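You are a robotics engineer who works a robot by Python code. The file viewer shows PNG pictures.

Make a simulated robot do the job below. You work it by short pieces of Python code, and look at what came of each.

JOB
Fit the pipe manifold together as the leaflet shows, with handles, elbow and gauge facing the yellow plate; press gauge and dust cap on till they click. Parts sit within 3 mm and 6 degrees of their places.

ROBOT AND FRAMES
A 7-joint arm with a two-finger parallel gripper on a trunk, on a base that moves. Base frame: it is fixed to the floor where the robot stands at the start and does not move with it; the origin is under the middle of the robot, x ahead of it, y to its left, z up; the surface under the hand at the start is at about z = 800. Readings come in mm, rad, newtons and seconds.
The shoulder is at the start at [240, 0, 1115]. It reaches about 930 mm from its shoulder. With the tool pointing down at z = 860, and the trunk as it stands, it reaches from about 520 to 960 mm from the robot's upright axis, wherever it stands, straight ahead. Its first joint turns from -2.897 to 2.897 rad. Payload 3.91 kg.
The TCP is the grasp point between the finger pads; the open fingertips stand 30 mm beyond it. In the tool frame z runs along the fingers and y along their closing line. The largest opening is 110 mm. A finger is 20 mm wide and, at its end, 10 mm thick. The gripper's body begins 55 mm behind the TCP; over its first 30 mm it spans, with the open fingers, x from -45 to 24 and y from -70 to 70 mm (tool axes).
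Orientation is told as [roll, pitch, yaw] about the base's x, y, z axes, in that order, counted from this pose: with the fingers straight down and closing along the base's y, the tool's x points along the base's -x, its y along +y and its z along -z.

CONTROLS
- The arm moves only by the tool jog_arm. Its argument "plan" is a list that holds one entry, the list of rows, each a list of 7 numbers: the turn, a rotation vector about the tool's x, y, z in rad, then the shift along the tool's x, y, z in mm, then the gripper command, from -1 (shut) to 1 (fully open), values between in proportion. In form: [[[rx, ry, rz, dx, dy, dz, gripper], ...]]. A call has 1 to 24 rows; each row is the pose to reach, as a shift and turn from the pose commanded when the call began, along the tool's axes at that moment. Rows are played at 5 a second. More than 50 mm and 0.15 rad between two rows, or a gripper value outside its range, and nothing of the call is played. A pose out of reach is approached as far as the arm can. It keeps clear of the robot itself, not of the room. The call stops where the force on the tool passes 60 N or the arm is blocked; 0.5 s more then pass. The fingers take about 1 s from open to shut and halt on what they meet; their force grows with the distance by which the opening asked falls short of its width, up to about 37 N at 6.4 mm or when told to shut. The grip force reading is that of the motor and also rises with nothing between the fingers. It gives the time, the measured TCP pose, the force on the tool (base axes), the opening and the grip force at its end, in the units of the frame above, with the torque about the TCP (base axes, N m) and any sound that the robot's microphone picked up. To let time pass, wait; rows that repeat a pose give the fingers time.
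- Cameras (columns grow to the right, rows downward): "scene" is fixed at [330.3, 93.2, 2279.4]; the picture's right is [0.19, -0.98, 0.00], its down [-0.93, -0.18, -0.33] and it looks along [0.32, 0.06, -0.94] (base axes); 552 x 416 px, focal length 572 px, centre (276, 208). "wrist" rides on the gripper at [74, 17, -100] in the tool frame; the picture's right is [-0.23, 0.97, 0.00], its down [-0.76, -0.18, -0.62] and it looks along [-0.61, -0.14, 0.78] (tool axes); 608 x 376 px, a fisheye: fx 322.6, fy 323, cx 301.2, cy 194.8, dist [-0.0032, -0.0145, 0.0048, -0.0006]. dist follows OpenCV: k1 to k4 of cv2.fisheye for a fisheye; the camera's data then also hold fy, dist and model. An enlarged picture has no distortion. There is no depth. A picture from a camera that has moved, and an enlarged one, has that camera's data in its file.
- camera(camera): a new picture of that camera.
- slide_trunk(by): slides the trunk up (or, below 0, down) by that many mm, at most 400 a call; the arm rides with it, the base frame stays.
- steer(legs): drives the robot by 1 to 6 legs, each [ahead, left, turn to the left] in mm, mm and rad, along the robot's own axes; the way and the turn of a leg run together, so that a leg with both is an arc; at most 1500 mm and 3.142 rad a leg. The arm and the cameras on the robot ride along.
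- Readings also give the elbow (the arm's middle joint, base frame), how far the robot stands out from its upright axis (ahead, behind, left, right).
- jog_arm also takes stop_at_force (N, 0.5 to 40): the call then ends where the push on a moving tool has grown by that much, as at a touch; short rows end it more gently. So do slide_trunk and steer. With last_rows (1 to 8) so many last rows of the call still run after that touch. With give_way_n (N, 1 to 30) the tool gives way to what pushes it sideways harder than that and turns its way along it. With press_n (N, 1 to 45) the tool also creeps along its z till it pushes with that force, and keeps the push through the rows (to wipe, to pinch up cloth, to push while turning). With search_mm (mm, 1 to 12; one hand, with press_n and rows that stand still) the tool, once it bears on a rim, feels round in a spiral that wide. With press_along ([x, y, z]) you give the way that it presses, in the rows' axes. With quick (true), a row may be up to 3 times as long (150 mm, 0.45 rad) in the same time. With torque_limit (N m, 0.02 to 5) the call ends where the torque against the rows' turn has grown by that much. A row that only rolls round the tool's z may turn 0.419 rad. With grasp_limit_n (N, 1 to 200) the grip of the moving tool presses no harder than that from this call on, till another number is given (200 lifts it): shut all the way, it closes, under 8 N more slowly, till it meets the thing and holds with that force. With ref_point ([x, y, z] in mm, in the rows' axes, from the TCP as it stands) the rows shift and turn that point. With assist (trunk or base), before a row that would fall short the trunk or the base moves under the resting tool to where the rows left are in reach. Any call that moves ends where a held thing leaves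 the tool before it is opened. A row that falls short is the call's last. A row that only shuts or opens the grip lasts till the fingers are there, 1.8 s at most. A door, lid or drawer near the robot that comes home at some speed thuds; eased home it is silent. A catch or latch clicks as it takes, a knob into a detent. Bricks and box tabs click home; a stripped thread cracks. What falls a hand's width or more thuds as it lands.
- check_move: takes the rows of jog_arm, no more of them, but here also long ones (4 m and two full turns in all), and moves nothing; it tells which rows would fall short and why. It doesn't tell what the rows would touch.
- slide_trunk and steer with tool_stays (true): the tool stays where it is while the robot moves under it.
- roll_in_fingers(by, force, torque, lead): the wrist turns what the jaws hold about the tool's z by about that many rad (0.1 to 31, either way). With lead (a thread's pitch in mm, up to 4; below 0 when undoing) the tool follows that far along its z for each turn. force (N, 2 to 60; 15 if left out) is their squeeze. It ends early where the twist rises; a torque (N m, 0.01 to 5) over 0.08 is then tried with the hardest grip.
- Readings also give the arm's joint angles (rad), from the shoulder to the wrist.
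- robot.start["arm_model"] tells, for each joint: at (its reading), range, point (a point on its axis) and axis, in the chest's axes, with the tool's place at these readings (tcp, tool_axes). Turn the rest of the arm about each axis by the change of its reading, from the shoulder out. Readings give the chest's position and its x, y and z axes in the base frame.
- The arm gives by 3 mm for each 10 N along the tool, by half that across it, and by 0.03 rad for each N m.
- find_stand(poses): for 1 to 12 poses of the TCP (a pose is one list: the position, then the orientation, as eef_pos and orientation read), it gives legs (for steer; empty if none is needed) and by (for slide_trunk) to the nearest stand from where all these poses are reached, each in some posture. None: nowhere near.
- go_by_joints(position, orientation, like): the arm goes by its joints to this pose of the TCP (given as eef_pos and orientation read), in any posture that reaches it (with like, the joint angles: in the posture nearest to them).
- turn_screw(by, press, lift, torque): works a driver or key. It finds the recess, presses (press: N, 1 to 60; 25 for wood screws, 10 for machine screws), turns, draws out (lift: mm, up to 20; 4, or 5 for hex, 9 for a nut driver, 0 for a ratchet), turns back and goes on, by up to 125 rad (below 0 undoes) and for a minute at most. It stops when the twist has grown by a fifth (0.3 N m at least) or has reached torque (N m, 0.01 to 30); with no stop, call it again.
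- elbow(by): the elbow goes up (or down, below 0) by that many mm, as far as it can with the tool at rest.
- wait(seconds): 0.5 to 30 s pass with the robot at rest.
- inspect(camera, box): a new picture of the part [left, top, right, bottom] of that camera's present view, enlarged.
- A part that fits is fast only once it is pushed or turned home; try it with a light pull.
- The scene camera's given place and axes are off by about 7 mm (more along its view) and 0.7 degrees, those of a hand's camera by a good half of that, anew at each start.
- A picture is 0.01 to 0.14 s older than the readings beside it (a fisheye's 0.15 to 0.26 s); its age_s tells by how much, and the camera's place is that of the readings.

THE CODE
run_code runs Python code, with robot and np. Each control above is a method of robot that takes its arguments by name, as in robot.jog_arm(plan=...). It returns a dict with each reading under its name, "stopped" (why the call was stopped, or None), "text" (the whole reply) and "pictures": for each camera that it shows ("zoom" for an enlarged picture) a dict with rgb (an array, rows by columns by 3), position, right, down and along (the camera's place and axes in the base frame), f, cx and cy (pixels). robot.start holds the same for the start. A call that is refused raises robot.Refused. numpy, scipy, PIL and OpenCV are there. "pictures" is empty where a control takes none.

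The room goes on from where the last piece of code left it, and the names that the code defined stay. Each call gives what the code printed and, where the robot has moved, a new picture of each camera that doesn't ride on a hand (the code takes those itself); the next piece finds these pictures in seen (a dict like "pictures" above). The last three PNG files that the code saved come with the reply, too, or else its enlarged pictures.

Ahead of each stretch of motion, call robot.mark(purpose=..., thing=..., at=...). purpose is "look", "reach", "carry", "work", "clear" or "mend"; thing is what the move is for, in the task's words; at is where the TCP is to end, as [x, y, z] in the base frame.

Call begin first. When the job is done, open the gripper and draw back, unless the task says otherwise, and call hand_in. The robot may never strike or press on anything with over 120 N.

Request:
begin()

```text
The code runs in /workdir/runs/start0.
time_s: 0.0
eef_pos: [597.0, -214.3, 1162.9]
orientation: [0.0, 0.001, 0.001]
force: [0.1, 0.7, 0.4]
wrist_torque: [0.0, -0.04, 0.0]
width: 110.1
grasp_force: 0.1
joint angles: [1.494, 1.801, -1.058, 1.859, -1.175, 1.974, -2.635]
elbow: [294.0, -342.0, 1215.2]
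trunk travel left (down, up): [-630.0, 53.0]
robot x, y, heading: [0.1, -0.0, -0.003]
stands out: [647.0, 340.0, 340.0, 413.0]
chest position: [140.8, -1.2, 1115.6]
chest axes: [[1.0, 0.0, 0.0], [0.0, 1.0, 0.0], [0.0, 0.0, 1.0]]
at 0 s; pictures: scene
```

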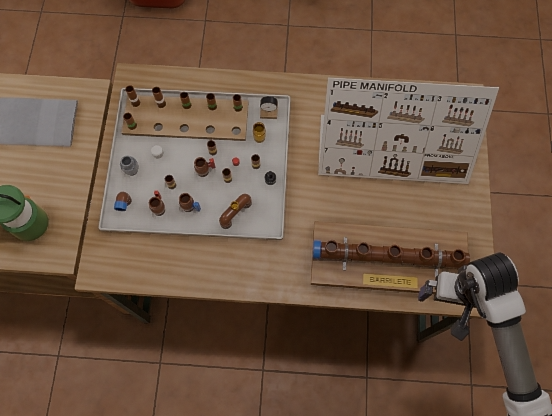

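```python
from PIL import Image
import cv2
def save(p,name,scale=1):
    im=Image.fromarray(np.asarray(p['rgb']).astype(np.uint8))
    if scale!=1: im=im.resize((int(im.width*scale),int(im.height*scale)),Image.LANCZOS)
    im.save(name)
print(robot.start.keys())
print(robot.start['arm_model'])
r=robot.inspect(camera='scene',box=[315,70,505,190]); print(r['text']); z1=r['pictures']['zoom']; save(z1,'leaf.png'); print(z1['rgb'].shape)
r=robot.inspect(camera='scene',box=[95,75,295,245]); z2=r['pictures']['zoom']; save(z2,'tray.png')
r=robot.inspect(camera='scene',box=[305,215,485,305]); z3=r['pictures']['zoom']; save(z3,'man.png')
print({k:v for k,v in z3.items() if k!='rgb'})
```

```text
dict_keys(['stopped', 'text', 'time_s', 'eef_pos', 'orientation', 'force', 'wrist_torque', 'width', 'grasp_force', 'joint angles', 'elbow', 'trunk travel left (down, up)', 'robot x, y, heading', 'stands out', 'chest position', 'chest axes', 'pictures', 'arm_model'])
{'at': [1.4947, 1.80135, -1.05819, 1.85895, -1.17478, 1.97397, -2.63475], 'range': [[-2.86234, 2.86234], [-1.15192, 2.16421], [-2.56563, 2.56563], [0.03491, 2.56563], [-2.86234, 2.86234], [-2.00713, 2.00713], [-3.00197, 3.00197]], 'point': [[100.0, 0.0, 100.0], [100.0, 0.0, 0.0], [108.0, -104.8, 24.7], [157.0, -343.2, 99.1], [260.7, -322.8, 156.9], [457.5, -213.5, 253.0], [457.6, -213.5, 183.0]], 'axis': [[0.0, 0.0, -1.0], [-0.9971, -0.076, 0.0], [0.074, -0.9707, 0.2285], [-0.5042, 0.1612, 0.8484], [0.8039, 0.4466, 0.3929], [-0.4856, 0.8742, -0.0001], [0.0006, 0.0002, -1.0]], 'slides': [False, False, False, False, False, False, False], 'tcp': [457.6, -213.4, 48.0], 'tool_axes': [[-1.0, -0.0002, -0.0006], [-0.0002, 1.0, 0.0002], [0.0006, 0.0002, -1.0]]}
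2.91 times; it has an f, cx and cy of its own
(416, 552, 3)
{'position': array([ 330.3,   93.2, 2279.4]), 'right': array([ 0.1896, -0.9819,  0.    ]), 'down': array([-0.9266, -0.1789, -0.3308]), 'along': array([ 0.3248,  0.0627, -0.9437]), 'f': 1752.5, 'cx': -88.9, 'cy': 48.5, 'age_s': 0.098}
at 0 s; pictures: leaf.png, tray.png, man.png
```

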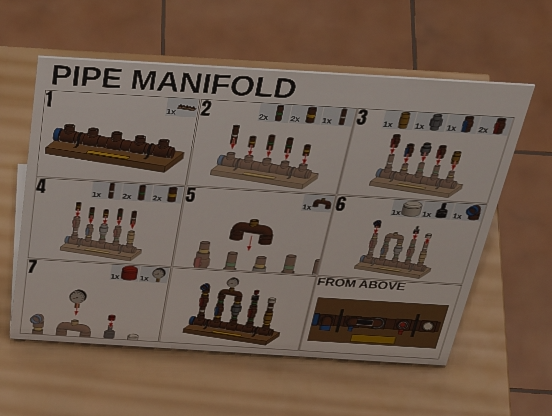

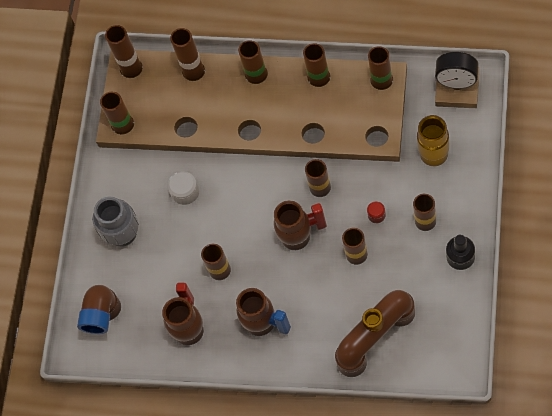

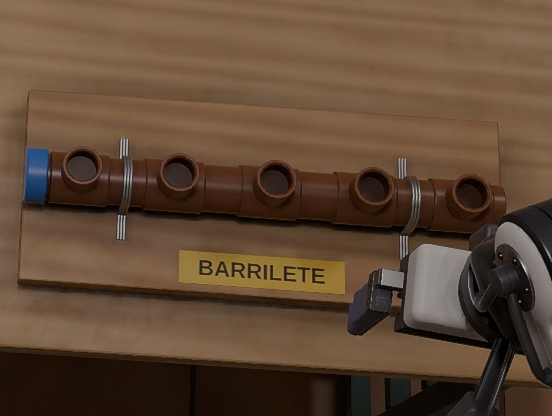

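```python
def zoom(box,cam='scene'):
    return robot.inspect(camera=cam,box=[float(b) for b in box])['pictures']['zoom']
def stack(box,n=6,cam='scene'):
    ps=[zoom(box,cam) for i in range(n)]
    p=dict(ps[0]); p['rgb']=np.mean([q['rgb'].astype(float) for q in ps],0); return p
def bright(p,g=1.5):
    q=dict(p); q['rgb']=np.clip(p['rgb'].astype(float)*g,0,255); return q
save(bright(stack([378,96,438,132])),'a.png',2)
save(bright(stack([433,98,497,134])),'b.png',2)
save(bright(stack([323,122,383,156])),'c.png',2)
```

```text
at 0 s; pictures: a.png, b.png, c.png
```

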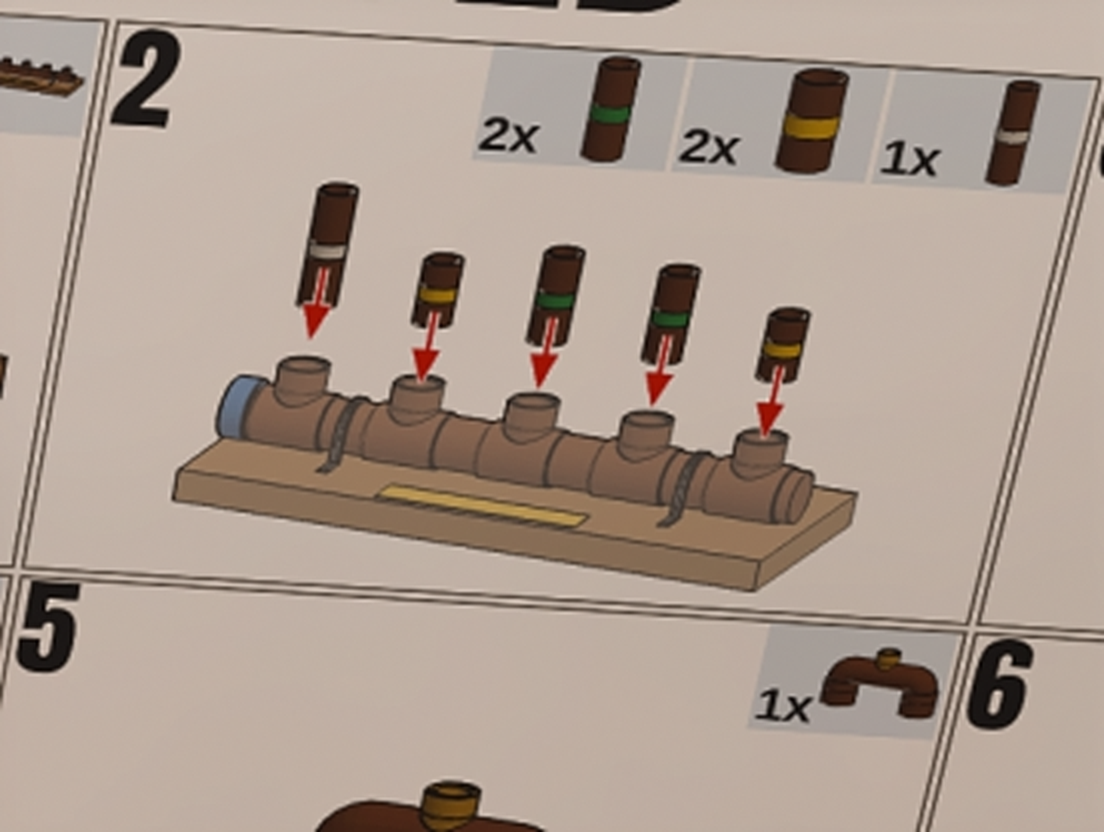

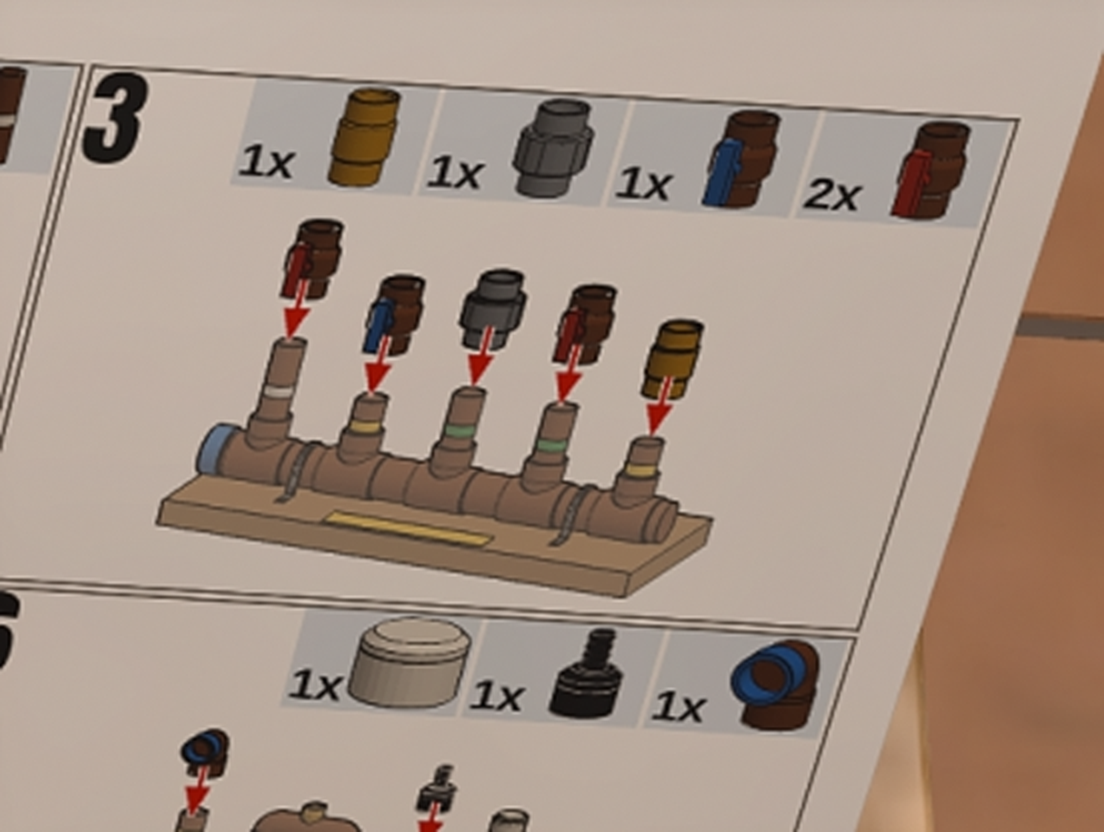

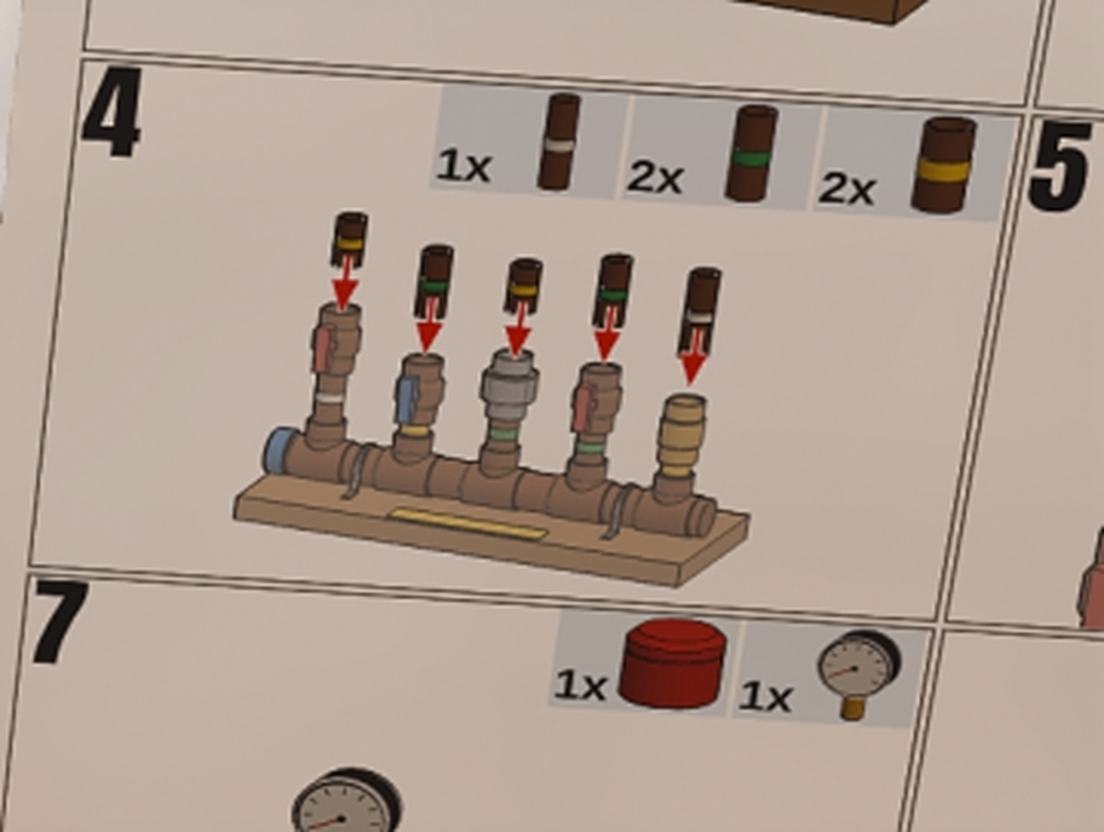

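```python
save(bright(stack([372,126,432,162])),'a.png',2)
save(bright(stack([425,128,485,164])),'b.png',2)
save(bright(stack([318,148,378,182])),'c.png',2)
```

```text
at 0 s; pictures: a.png, b.png, c.png
```

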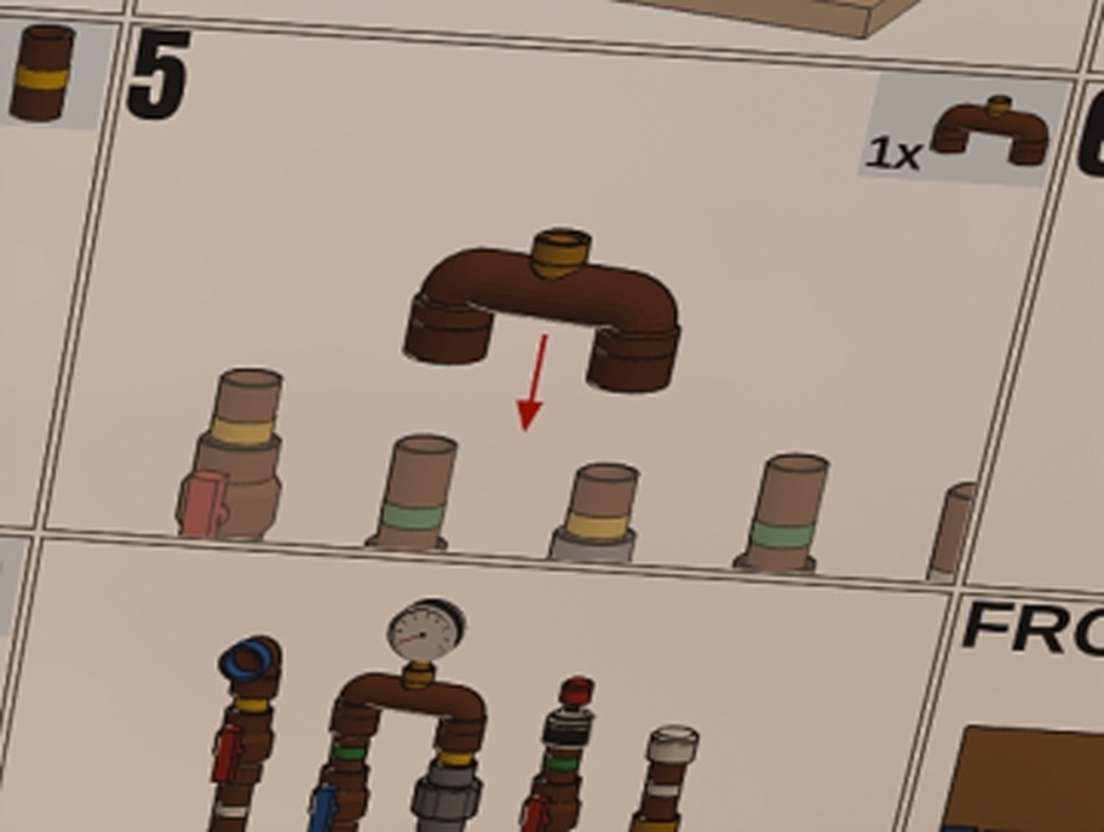

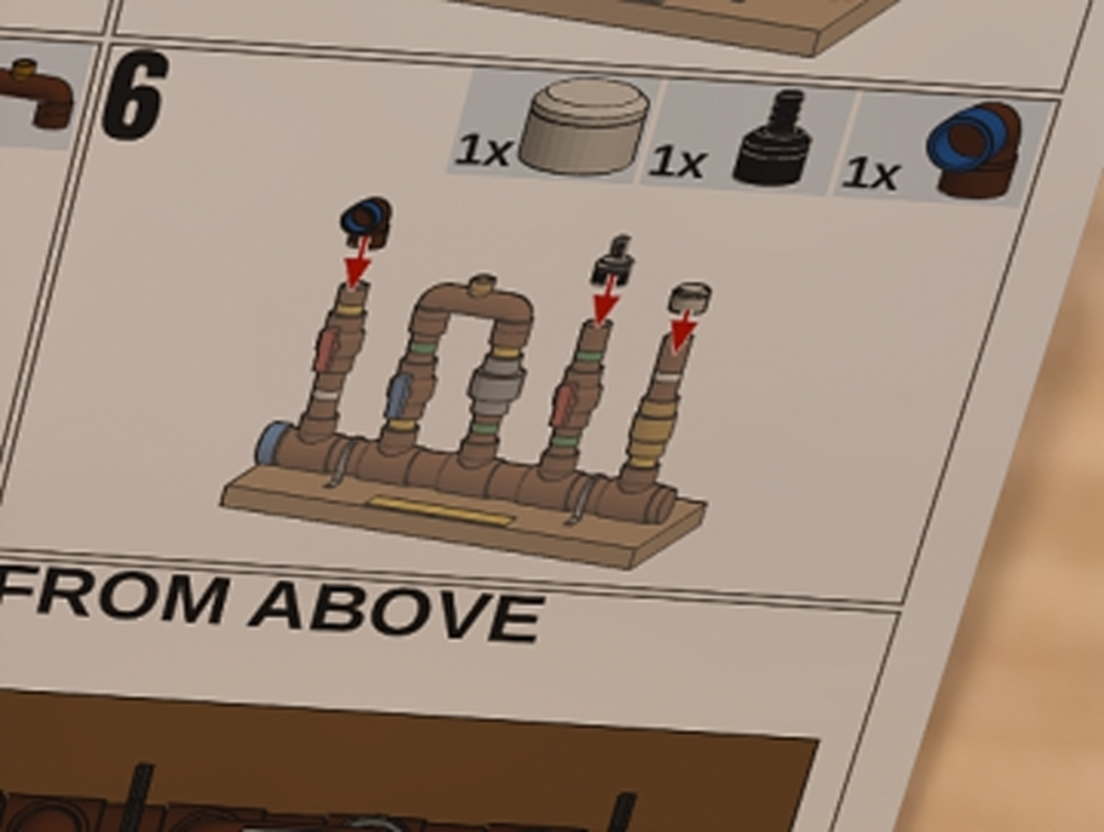

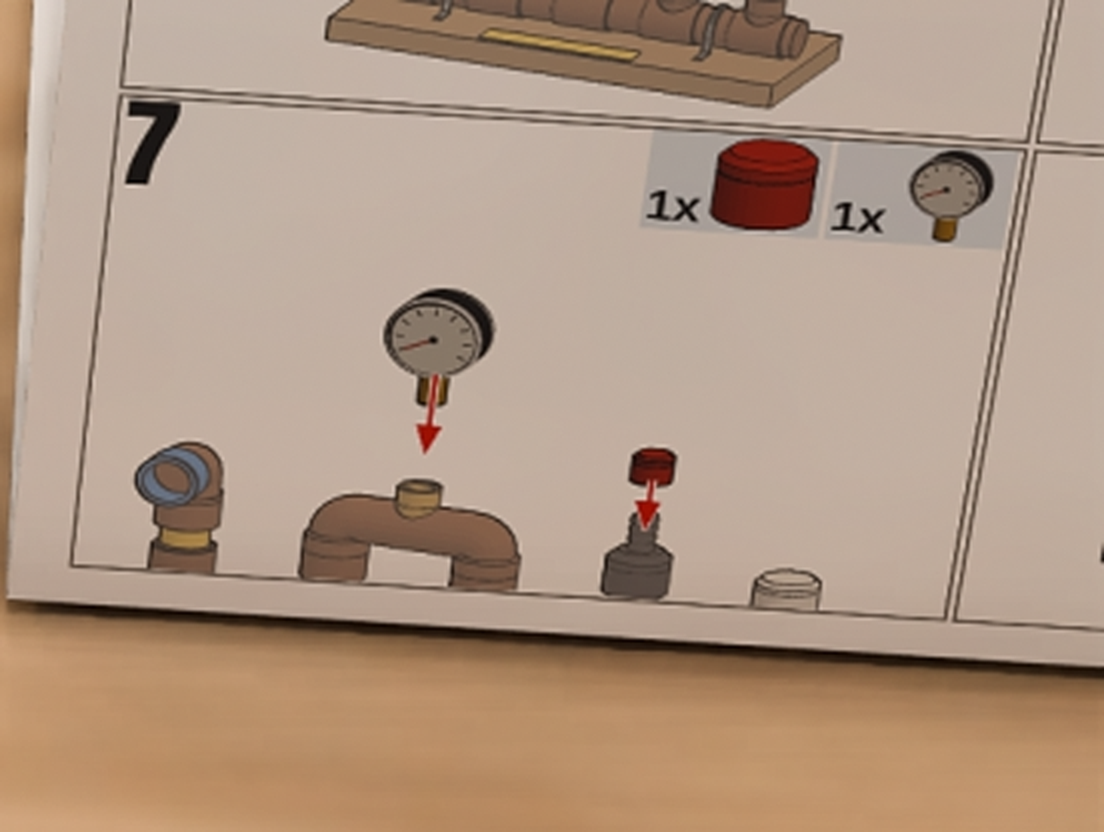

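```python
save(bright(stack([372,150,422,184])),'a.png',2)
save(bright(stack([418,150,478,186])),'b.png',2)
save(bright(stack([325,92,385,126])),'c.png',2)
```

```text
at 0 s; pictures: a.png, b.png, c.png
```

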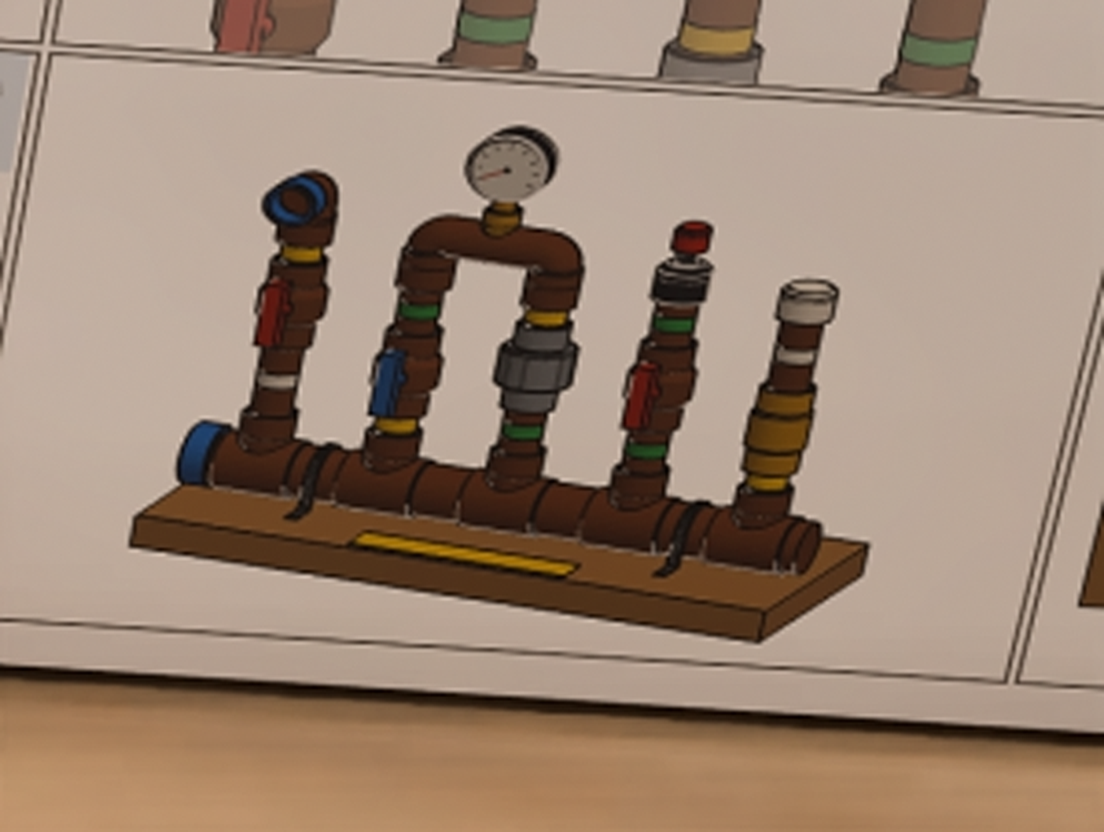

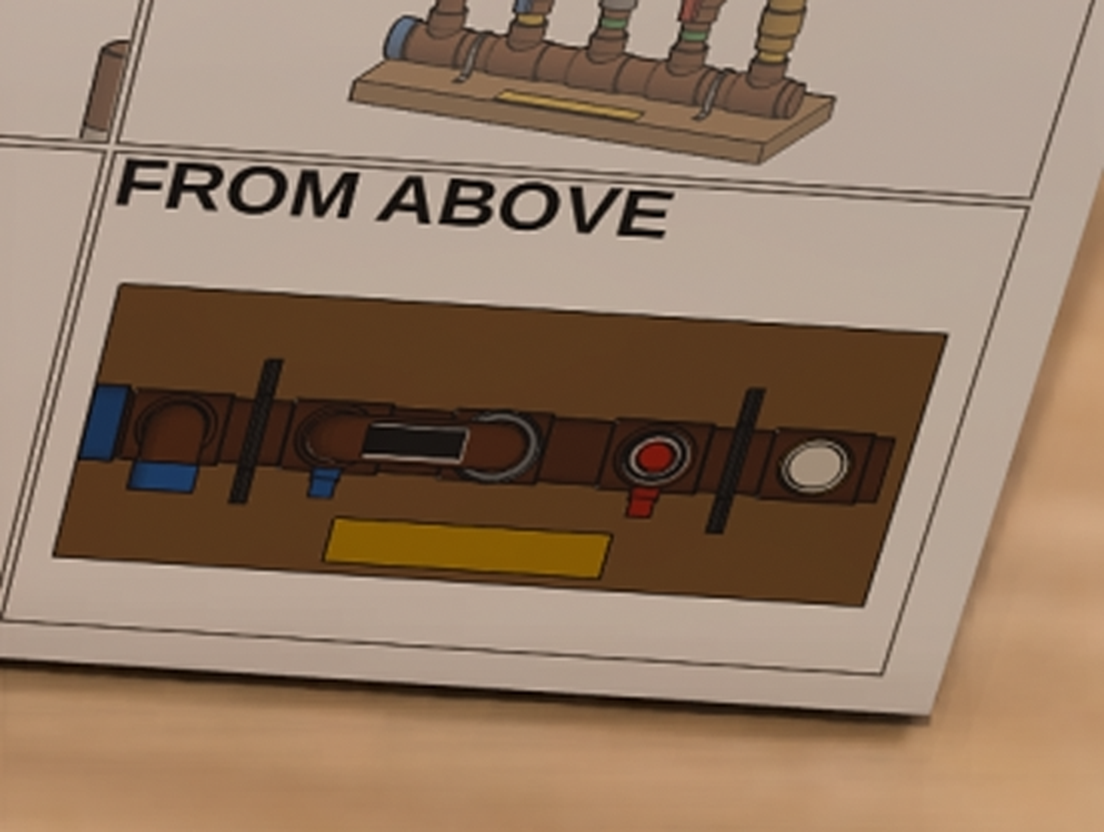

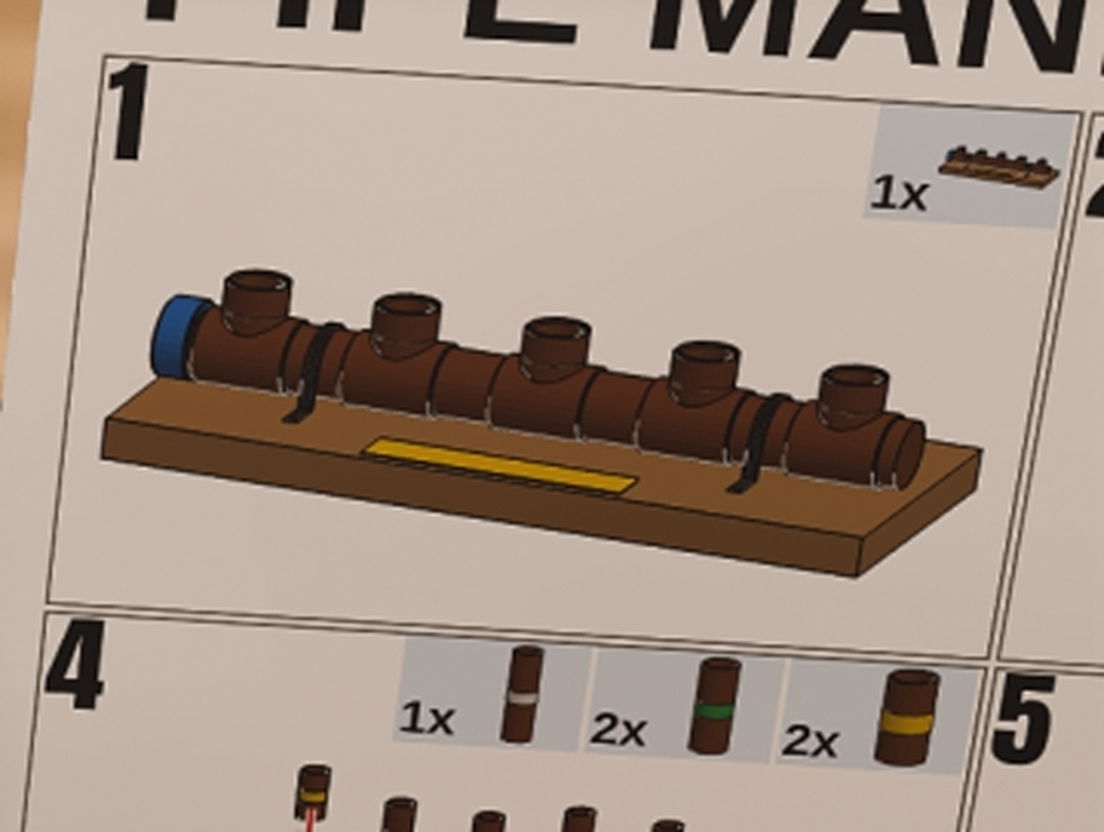

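```python
S={}
S['A']=stack([112,78,204,147]); S['B']=stack([198,84,290,153]); S['C']=stack([108,140,208,222]); S['D']=stack([186,136,288,234])
save(bright(S['A'],1.3),'a.png',2);save(bright(S['B'],1.3),'b.png',2);save(bright(S['C'],1.3),'c.png',2)
```

```text
at 0 s; pictures: a.png, b.png, c.png
```

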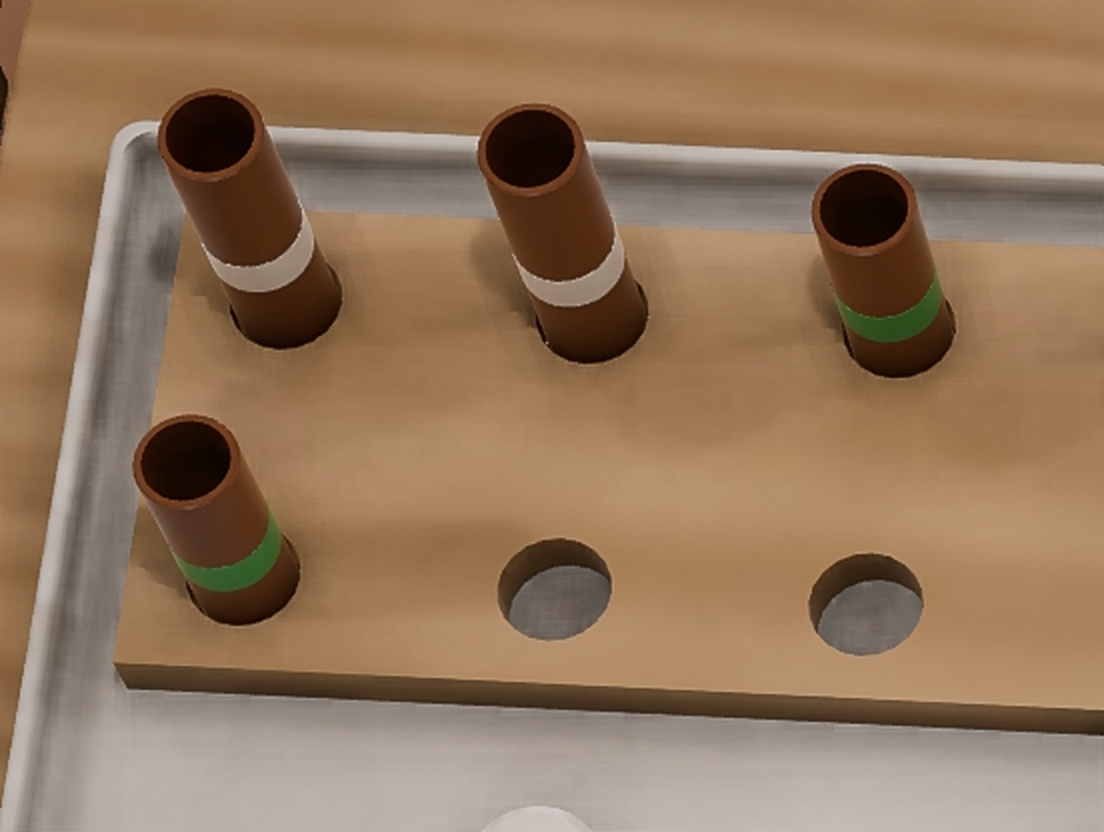

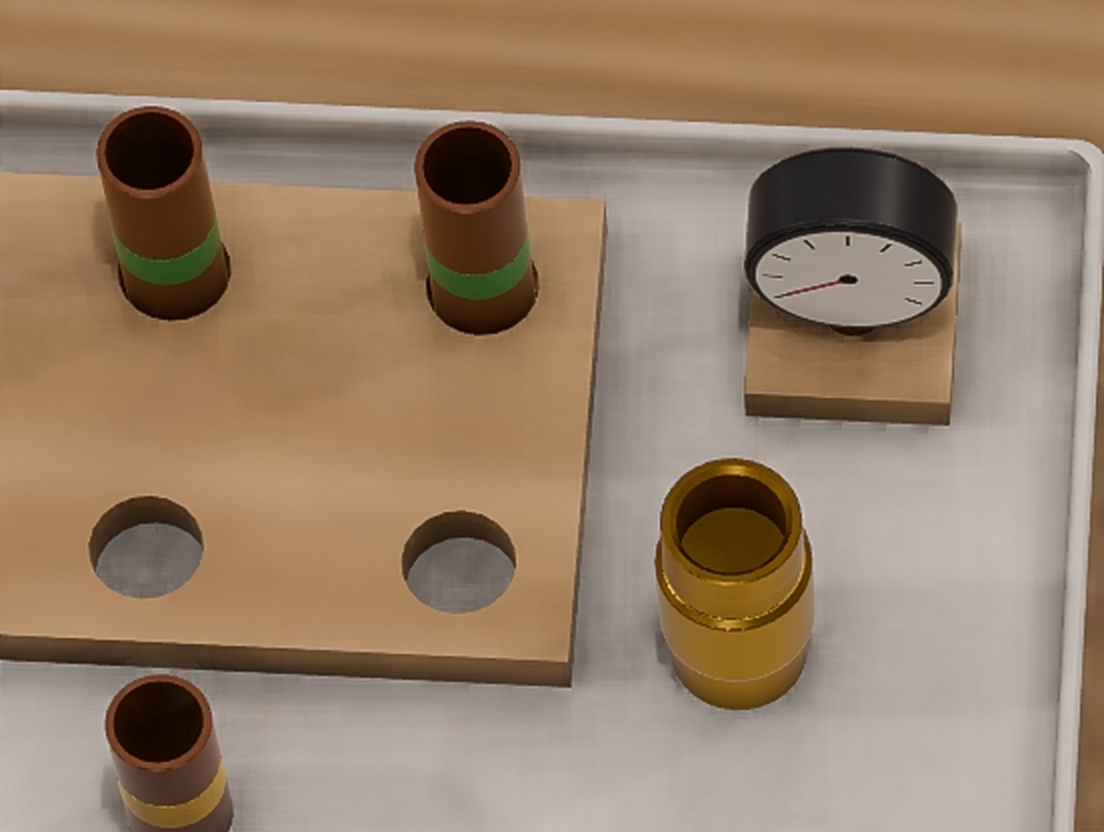

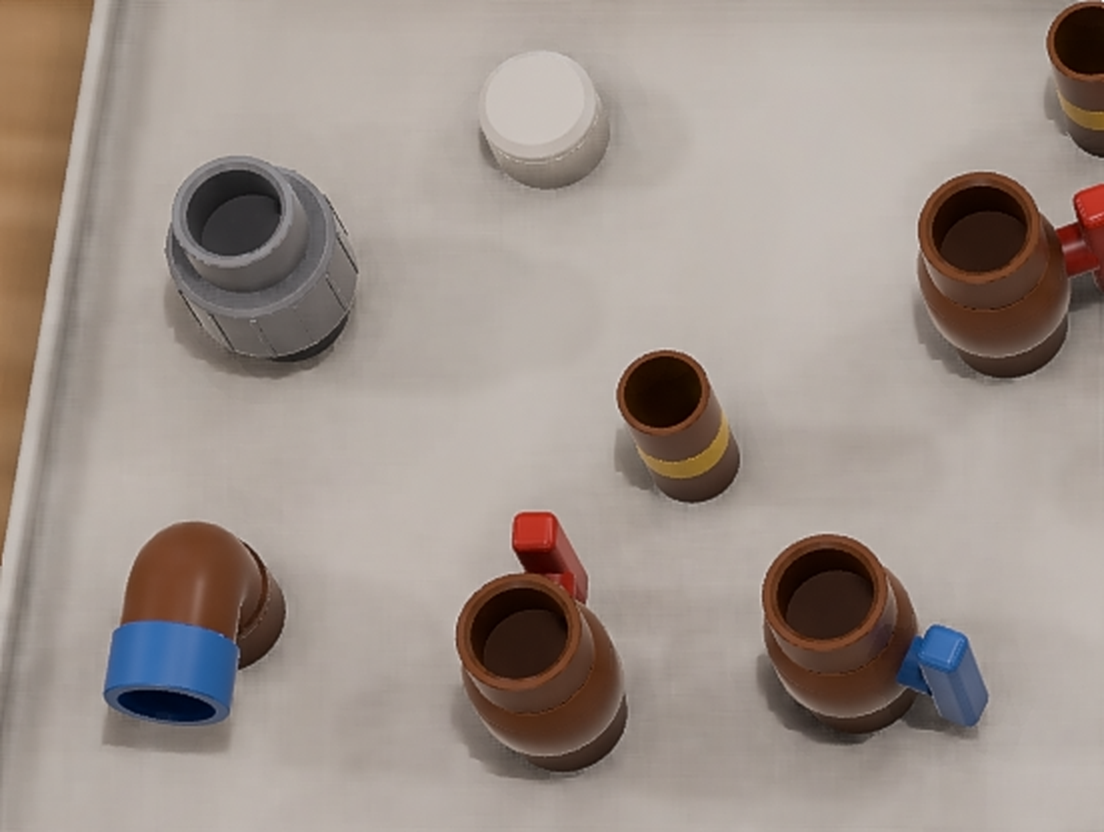

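```python
S['M']=stack([308,218,400,292])
save(bright(S['D'],1.3),'a.png',2);save(bright(S['M'],1.3),'b.png',2)
r=robot.camera(camera='wrist'); W0=r['pictures']['wrist']; save(W0,'c.png',2); print({k:v for k,v in W0.items() if k!='rgb'})
print(r['text'])
```

```text
{'position': array([ 524.3, -195.7, 1262.8]), 'right': array([2.274e-01, 9.738e-01, 4.000e-04]), 'down': array([ 0.7617, -0.1781,  0.623 ]), 'along': array([ 0.6067, -0.1414, -0.7823]), 'f': 322.6, 'cx': 301.2, 'cy': 194.8, 'fy': 323.0, 'dist': array([-0.0032, -0.0145,  0.0048, -0.0006]), 'model': 'fisheye', 'age_s': 0.194}
taken
at 0 s; pictures: a.png, b.png, c.png
```

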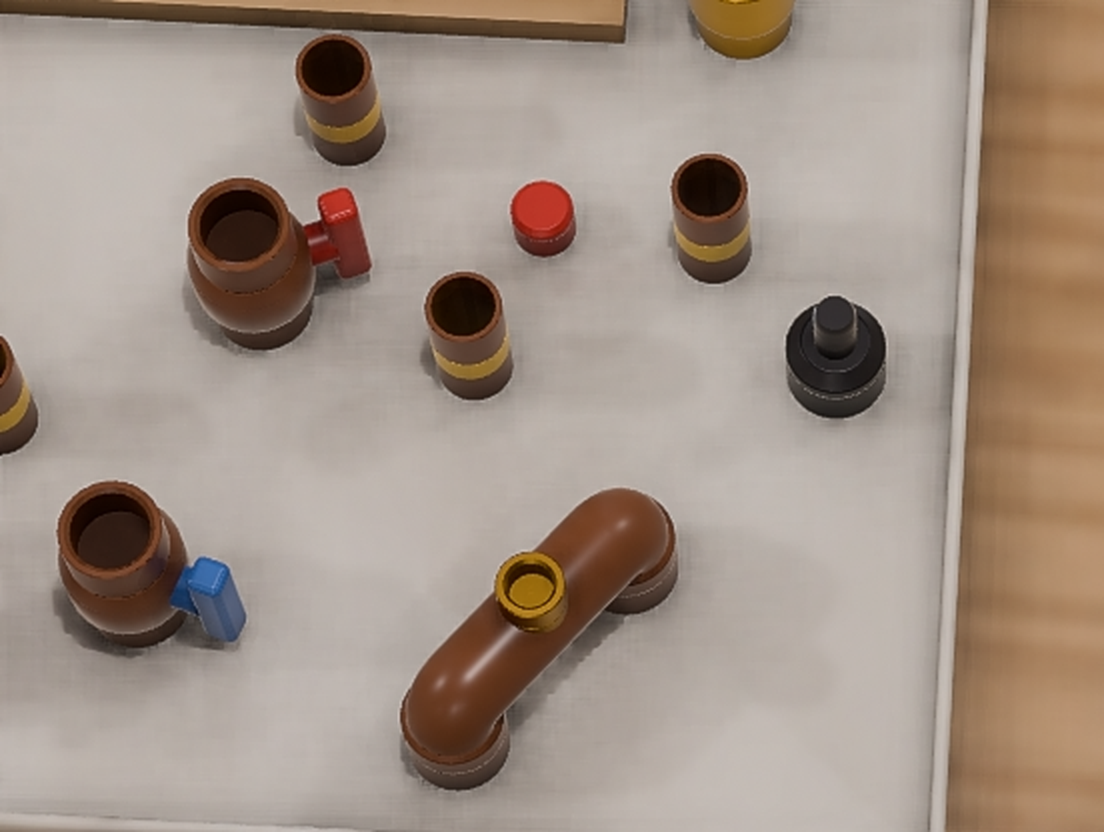

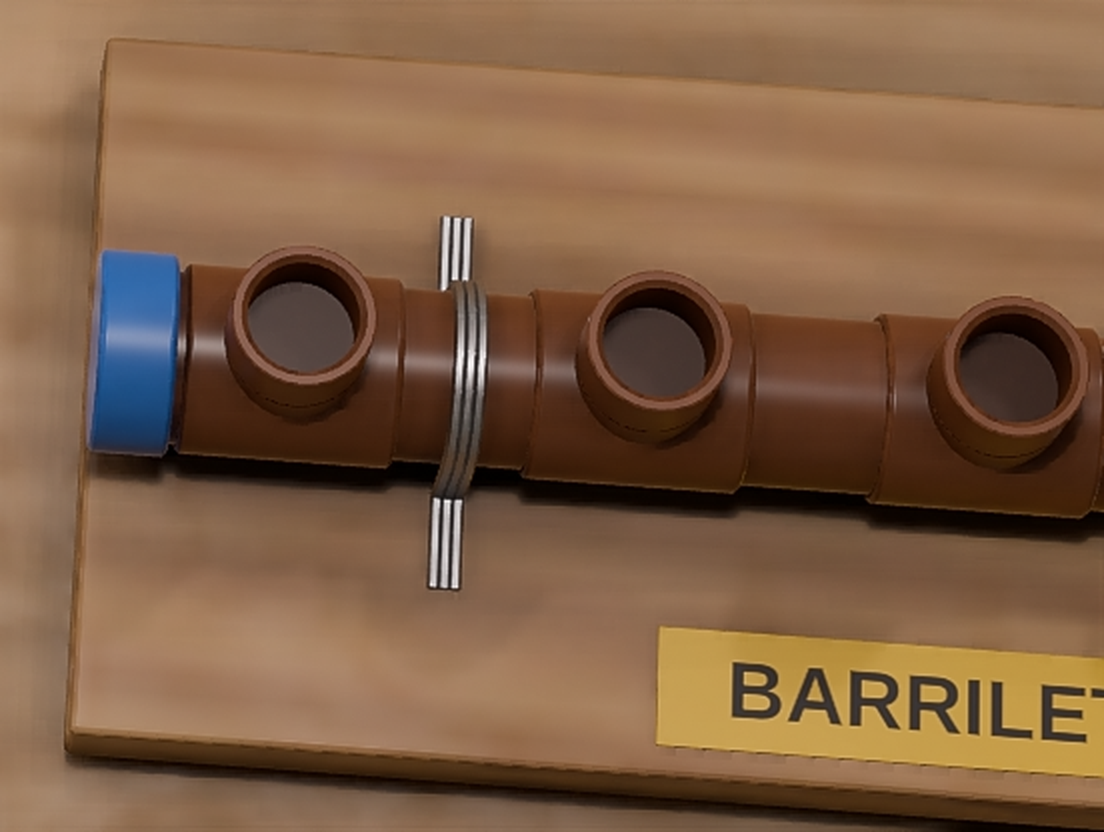

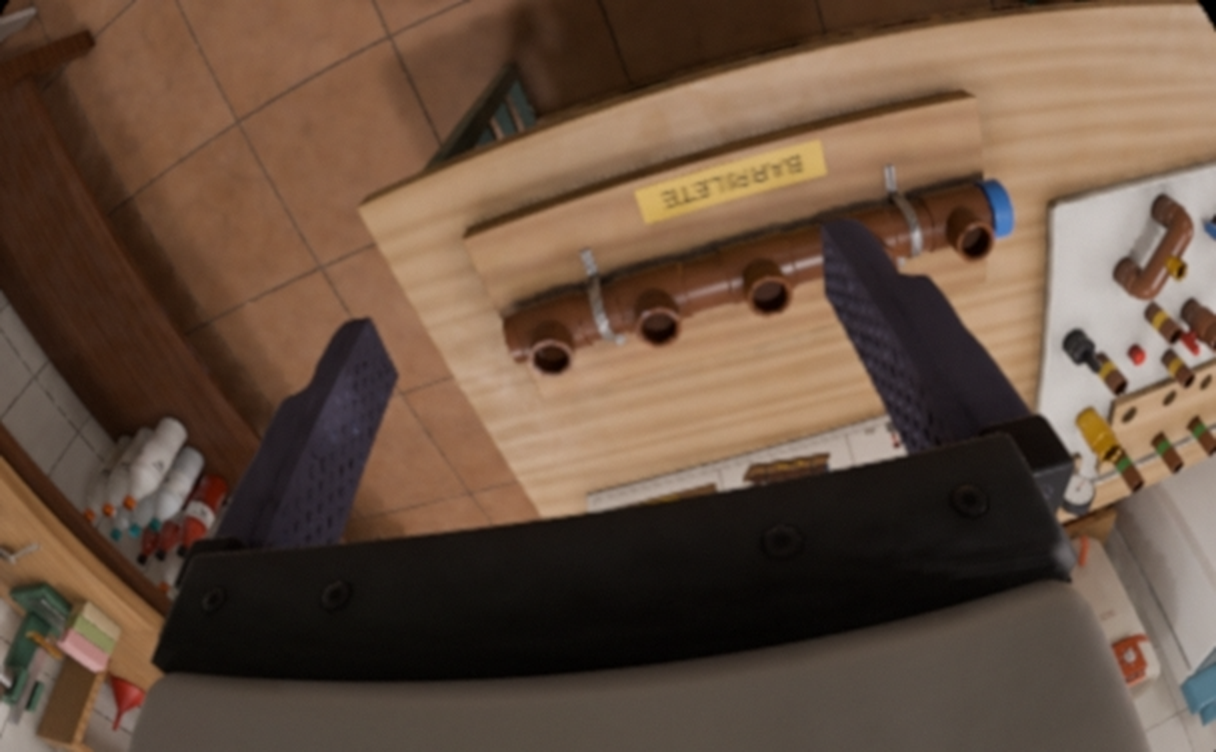

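```python
from scipy.spatial.transform import Rotation as Rot
from scipy.optimize import least_squares
np.set_printoptions(precision=2,suppress=True,linewidth=150)
def ray(p,u,v):
    if p.get('model')=='fisheye':
        K=np.array([[p['f'],0,p['cx']],[0,p['fy'],p['cy']],[0,0,1.]])
        x,y=cv2.fisheye.undistortPoints(np.array([[[u,v]]],float),K,np.array(p['dist'],float)).ravel()
    else:
        x=(u-p['cx'])/p['f']; y=(v-p['cy'])/p['f']
    d=x*np.array(p['right'])+y*np.array(p['down'])+np.array(p['along']); return d/np.linalg.norm(d)
def onz(p,u,v,z):
    d=ray(p,u,v); o=np.array(p['position'],float); return o+d*(z-o[2])/d[2]
def proj(p,P):
    P=np.atleast_2d(P)-np.array(p['position']); c=np.stack([P@p['right'],P@p['down'],P@p['along']],1)
    if p.get('model')=='fisheye':
        r=np.hypot(c[:,0],c[:,1]); th=np.arctan2(r,c[:,2]); k=p['dist']
        td=th*(1+k[0]*th**2+k[1]*th**4+k[2]*th**6+k[3]*th**8)
        return np.stack([p['cx']+p['f']*td*c[:,0]/r,p['cy']+p['fy']*td*c[:,1]/r],1)
    return np.stack([p['cx']+p['f']*c[:,0]/c[:,2],p['cy']+p['f']*c[:,1]/c[:,2]],1)
def tri(obs):
    A=np.zeros((3,3));b=np.zeros(3)
    for p,u,v in obs:
        d=ray(p,u,v);M=np.eye(3)-np.outer(d,d);A+=M;b+=M@np.array(p['position'])
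    X=np.linalg.solve(A,b)
    return X,[float(np.linalg.norm(np.cross(X-p['position'],ray(p,u,v)))) for p,u,v in obs]
for (u,v),(a,b) in [((303,315),(976,241)),((1015,366),(770,294))]:
    print(tri([(S['M'],u/2,v/2),(W0,a/2,b/2)]))
print(tri([(z3,373,186),(W0,659/2,325/2)]),tri([(z3,470,192),(W0,553/2,357/2)]))
print('table corner',onz(W0,360/2,208/2,800))
print('board',tri([(S['M'],70/2,728/2),(W0,972/2,97/2)]))
print('bridge',tri([(S['D'],530/2,585/2),(W0,1183/2,268/2)]))
print('redcap',tri([(S['D'],542/2,207/2),(W0,1138/2,356/2)]))
W0a=stack([230,90,400,210],cam='wrist'); save(W0a,'a.png',2)
W0b=stack([420,60,608,260],cam='wrist'); save(W0b,'b.png',2)
print({k:v for k,v in W0a.items() if k!='rgb'})
```

```text
(array([740.09,  26.41, 887.86]), [4.079451554995742, 4.079451554995529])
(array([ 756.15, -131.71,  890.11]), [2.729581095014802, 2.7295810950148245])
(array([ 763.84, -209.86,  892.28]), [2.6845348801521083, 2.6845348801520585]) (array([ 771.08, -286.47,  897.32]), [2.1907932043213547, 2.1907932043212246])
table corner [ 658.82 -425.74  800.  ]
board (array([654.74,  61.25, 814.26]), [4.821871650116889, 4.8218716501169645])
bridge (array([807.81, 294.43, 868.46]), [4.171090358027362, 4.171090358027349])
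redcap (array([958.69, 325.71, 811.44]), [5.87397727247589, 5.873977272475676])
{'position': array([ 524.3, -195.7, 1262.8]), 'right': array([0.23, 0.97, 0.  ]), 'down': array([ 0.76, -0.18,  0.62]), 'along': array([ 0.61, -0.14, -0.78]), 'f': 1082.6, 'cx': 251.8, 'cy': 466.1, 'age_s': 0.194}
at 0 s; pictures: a.png, b.png
```

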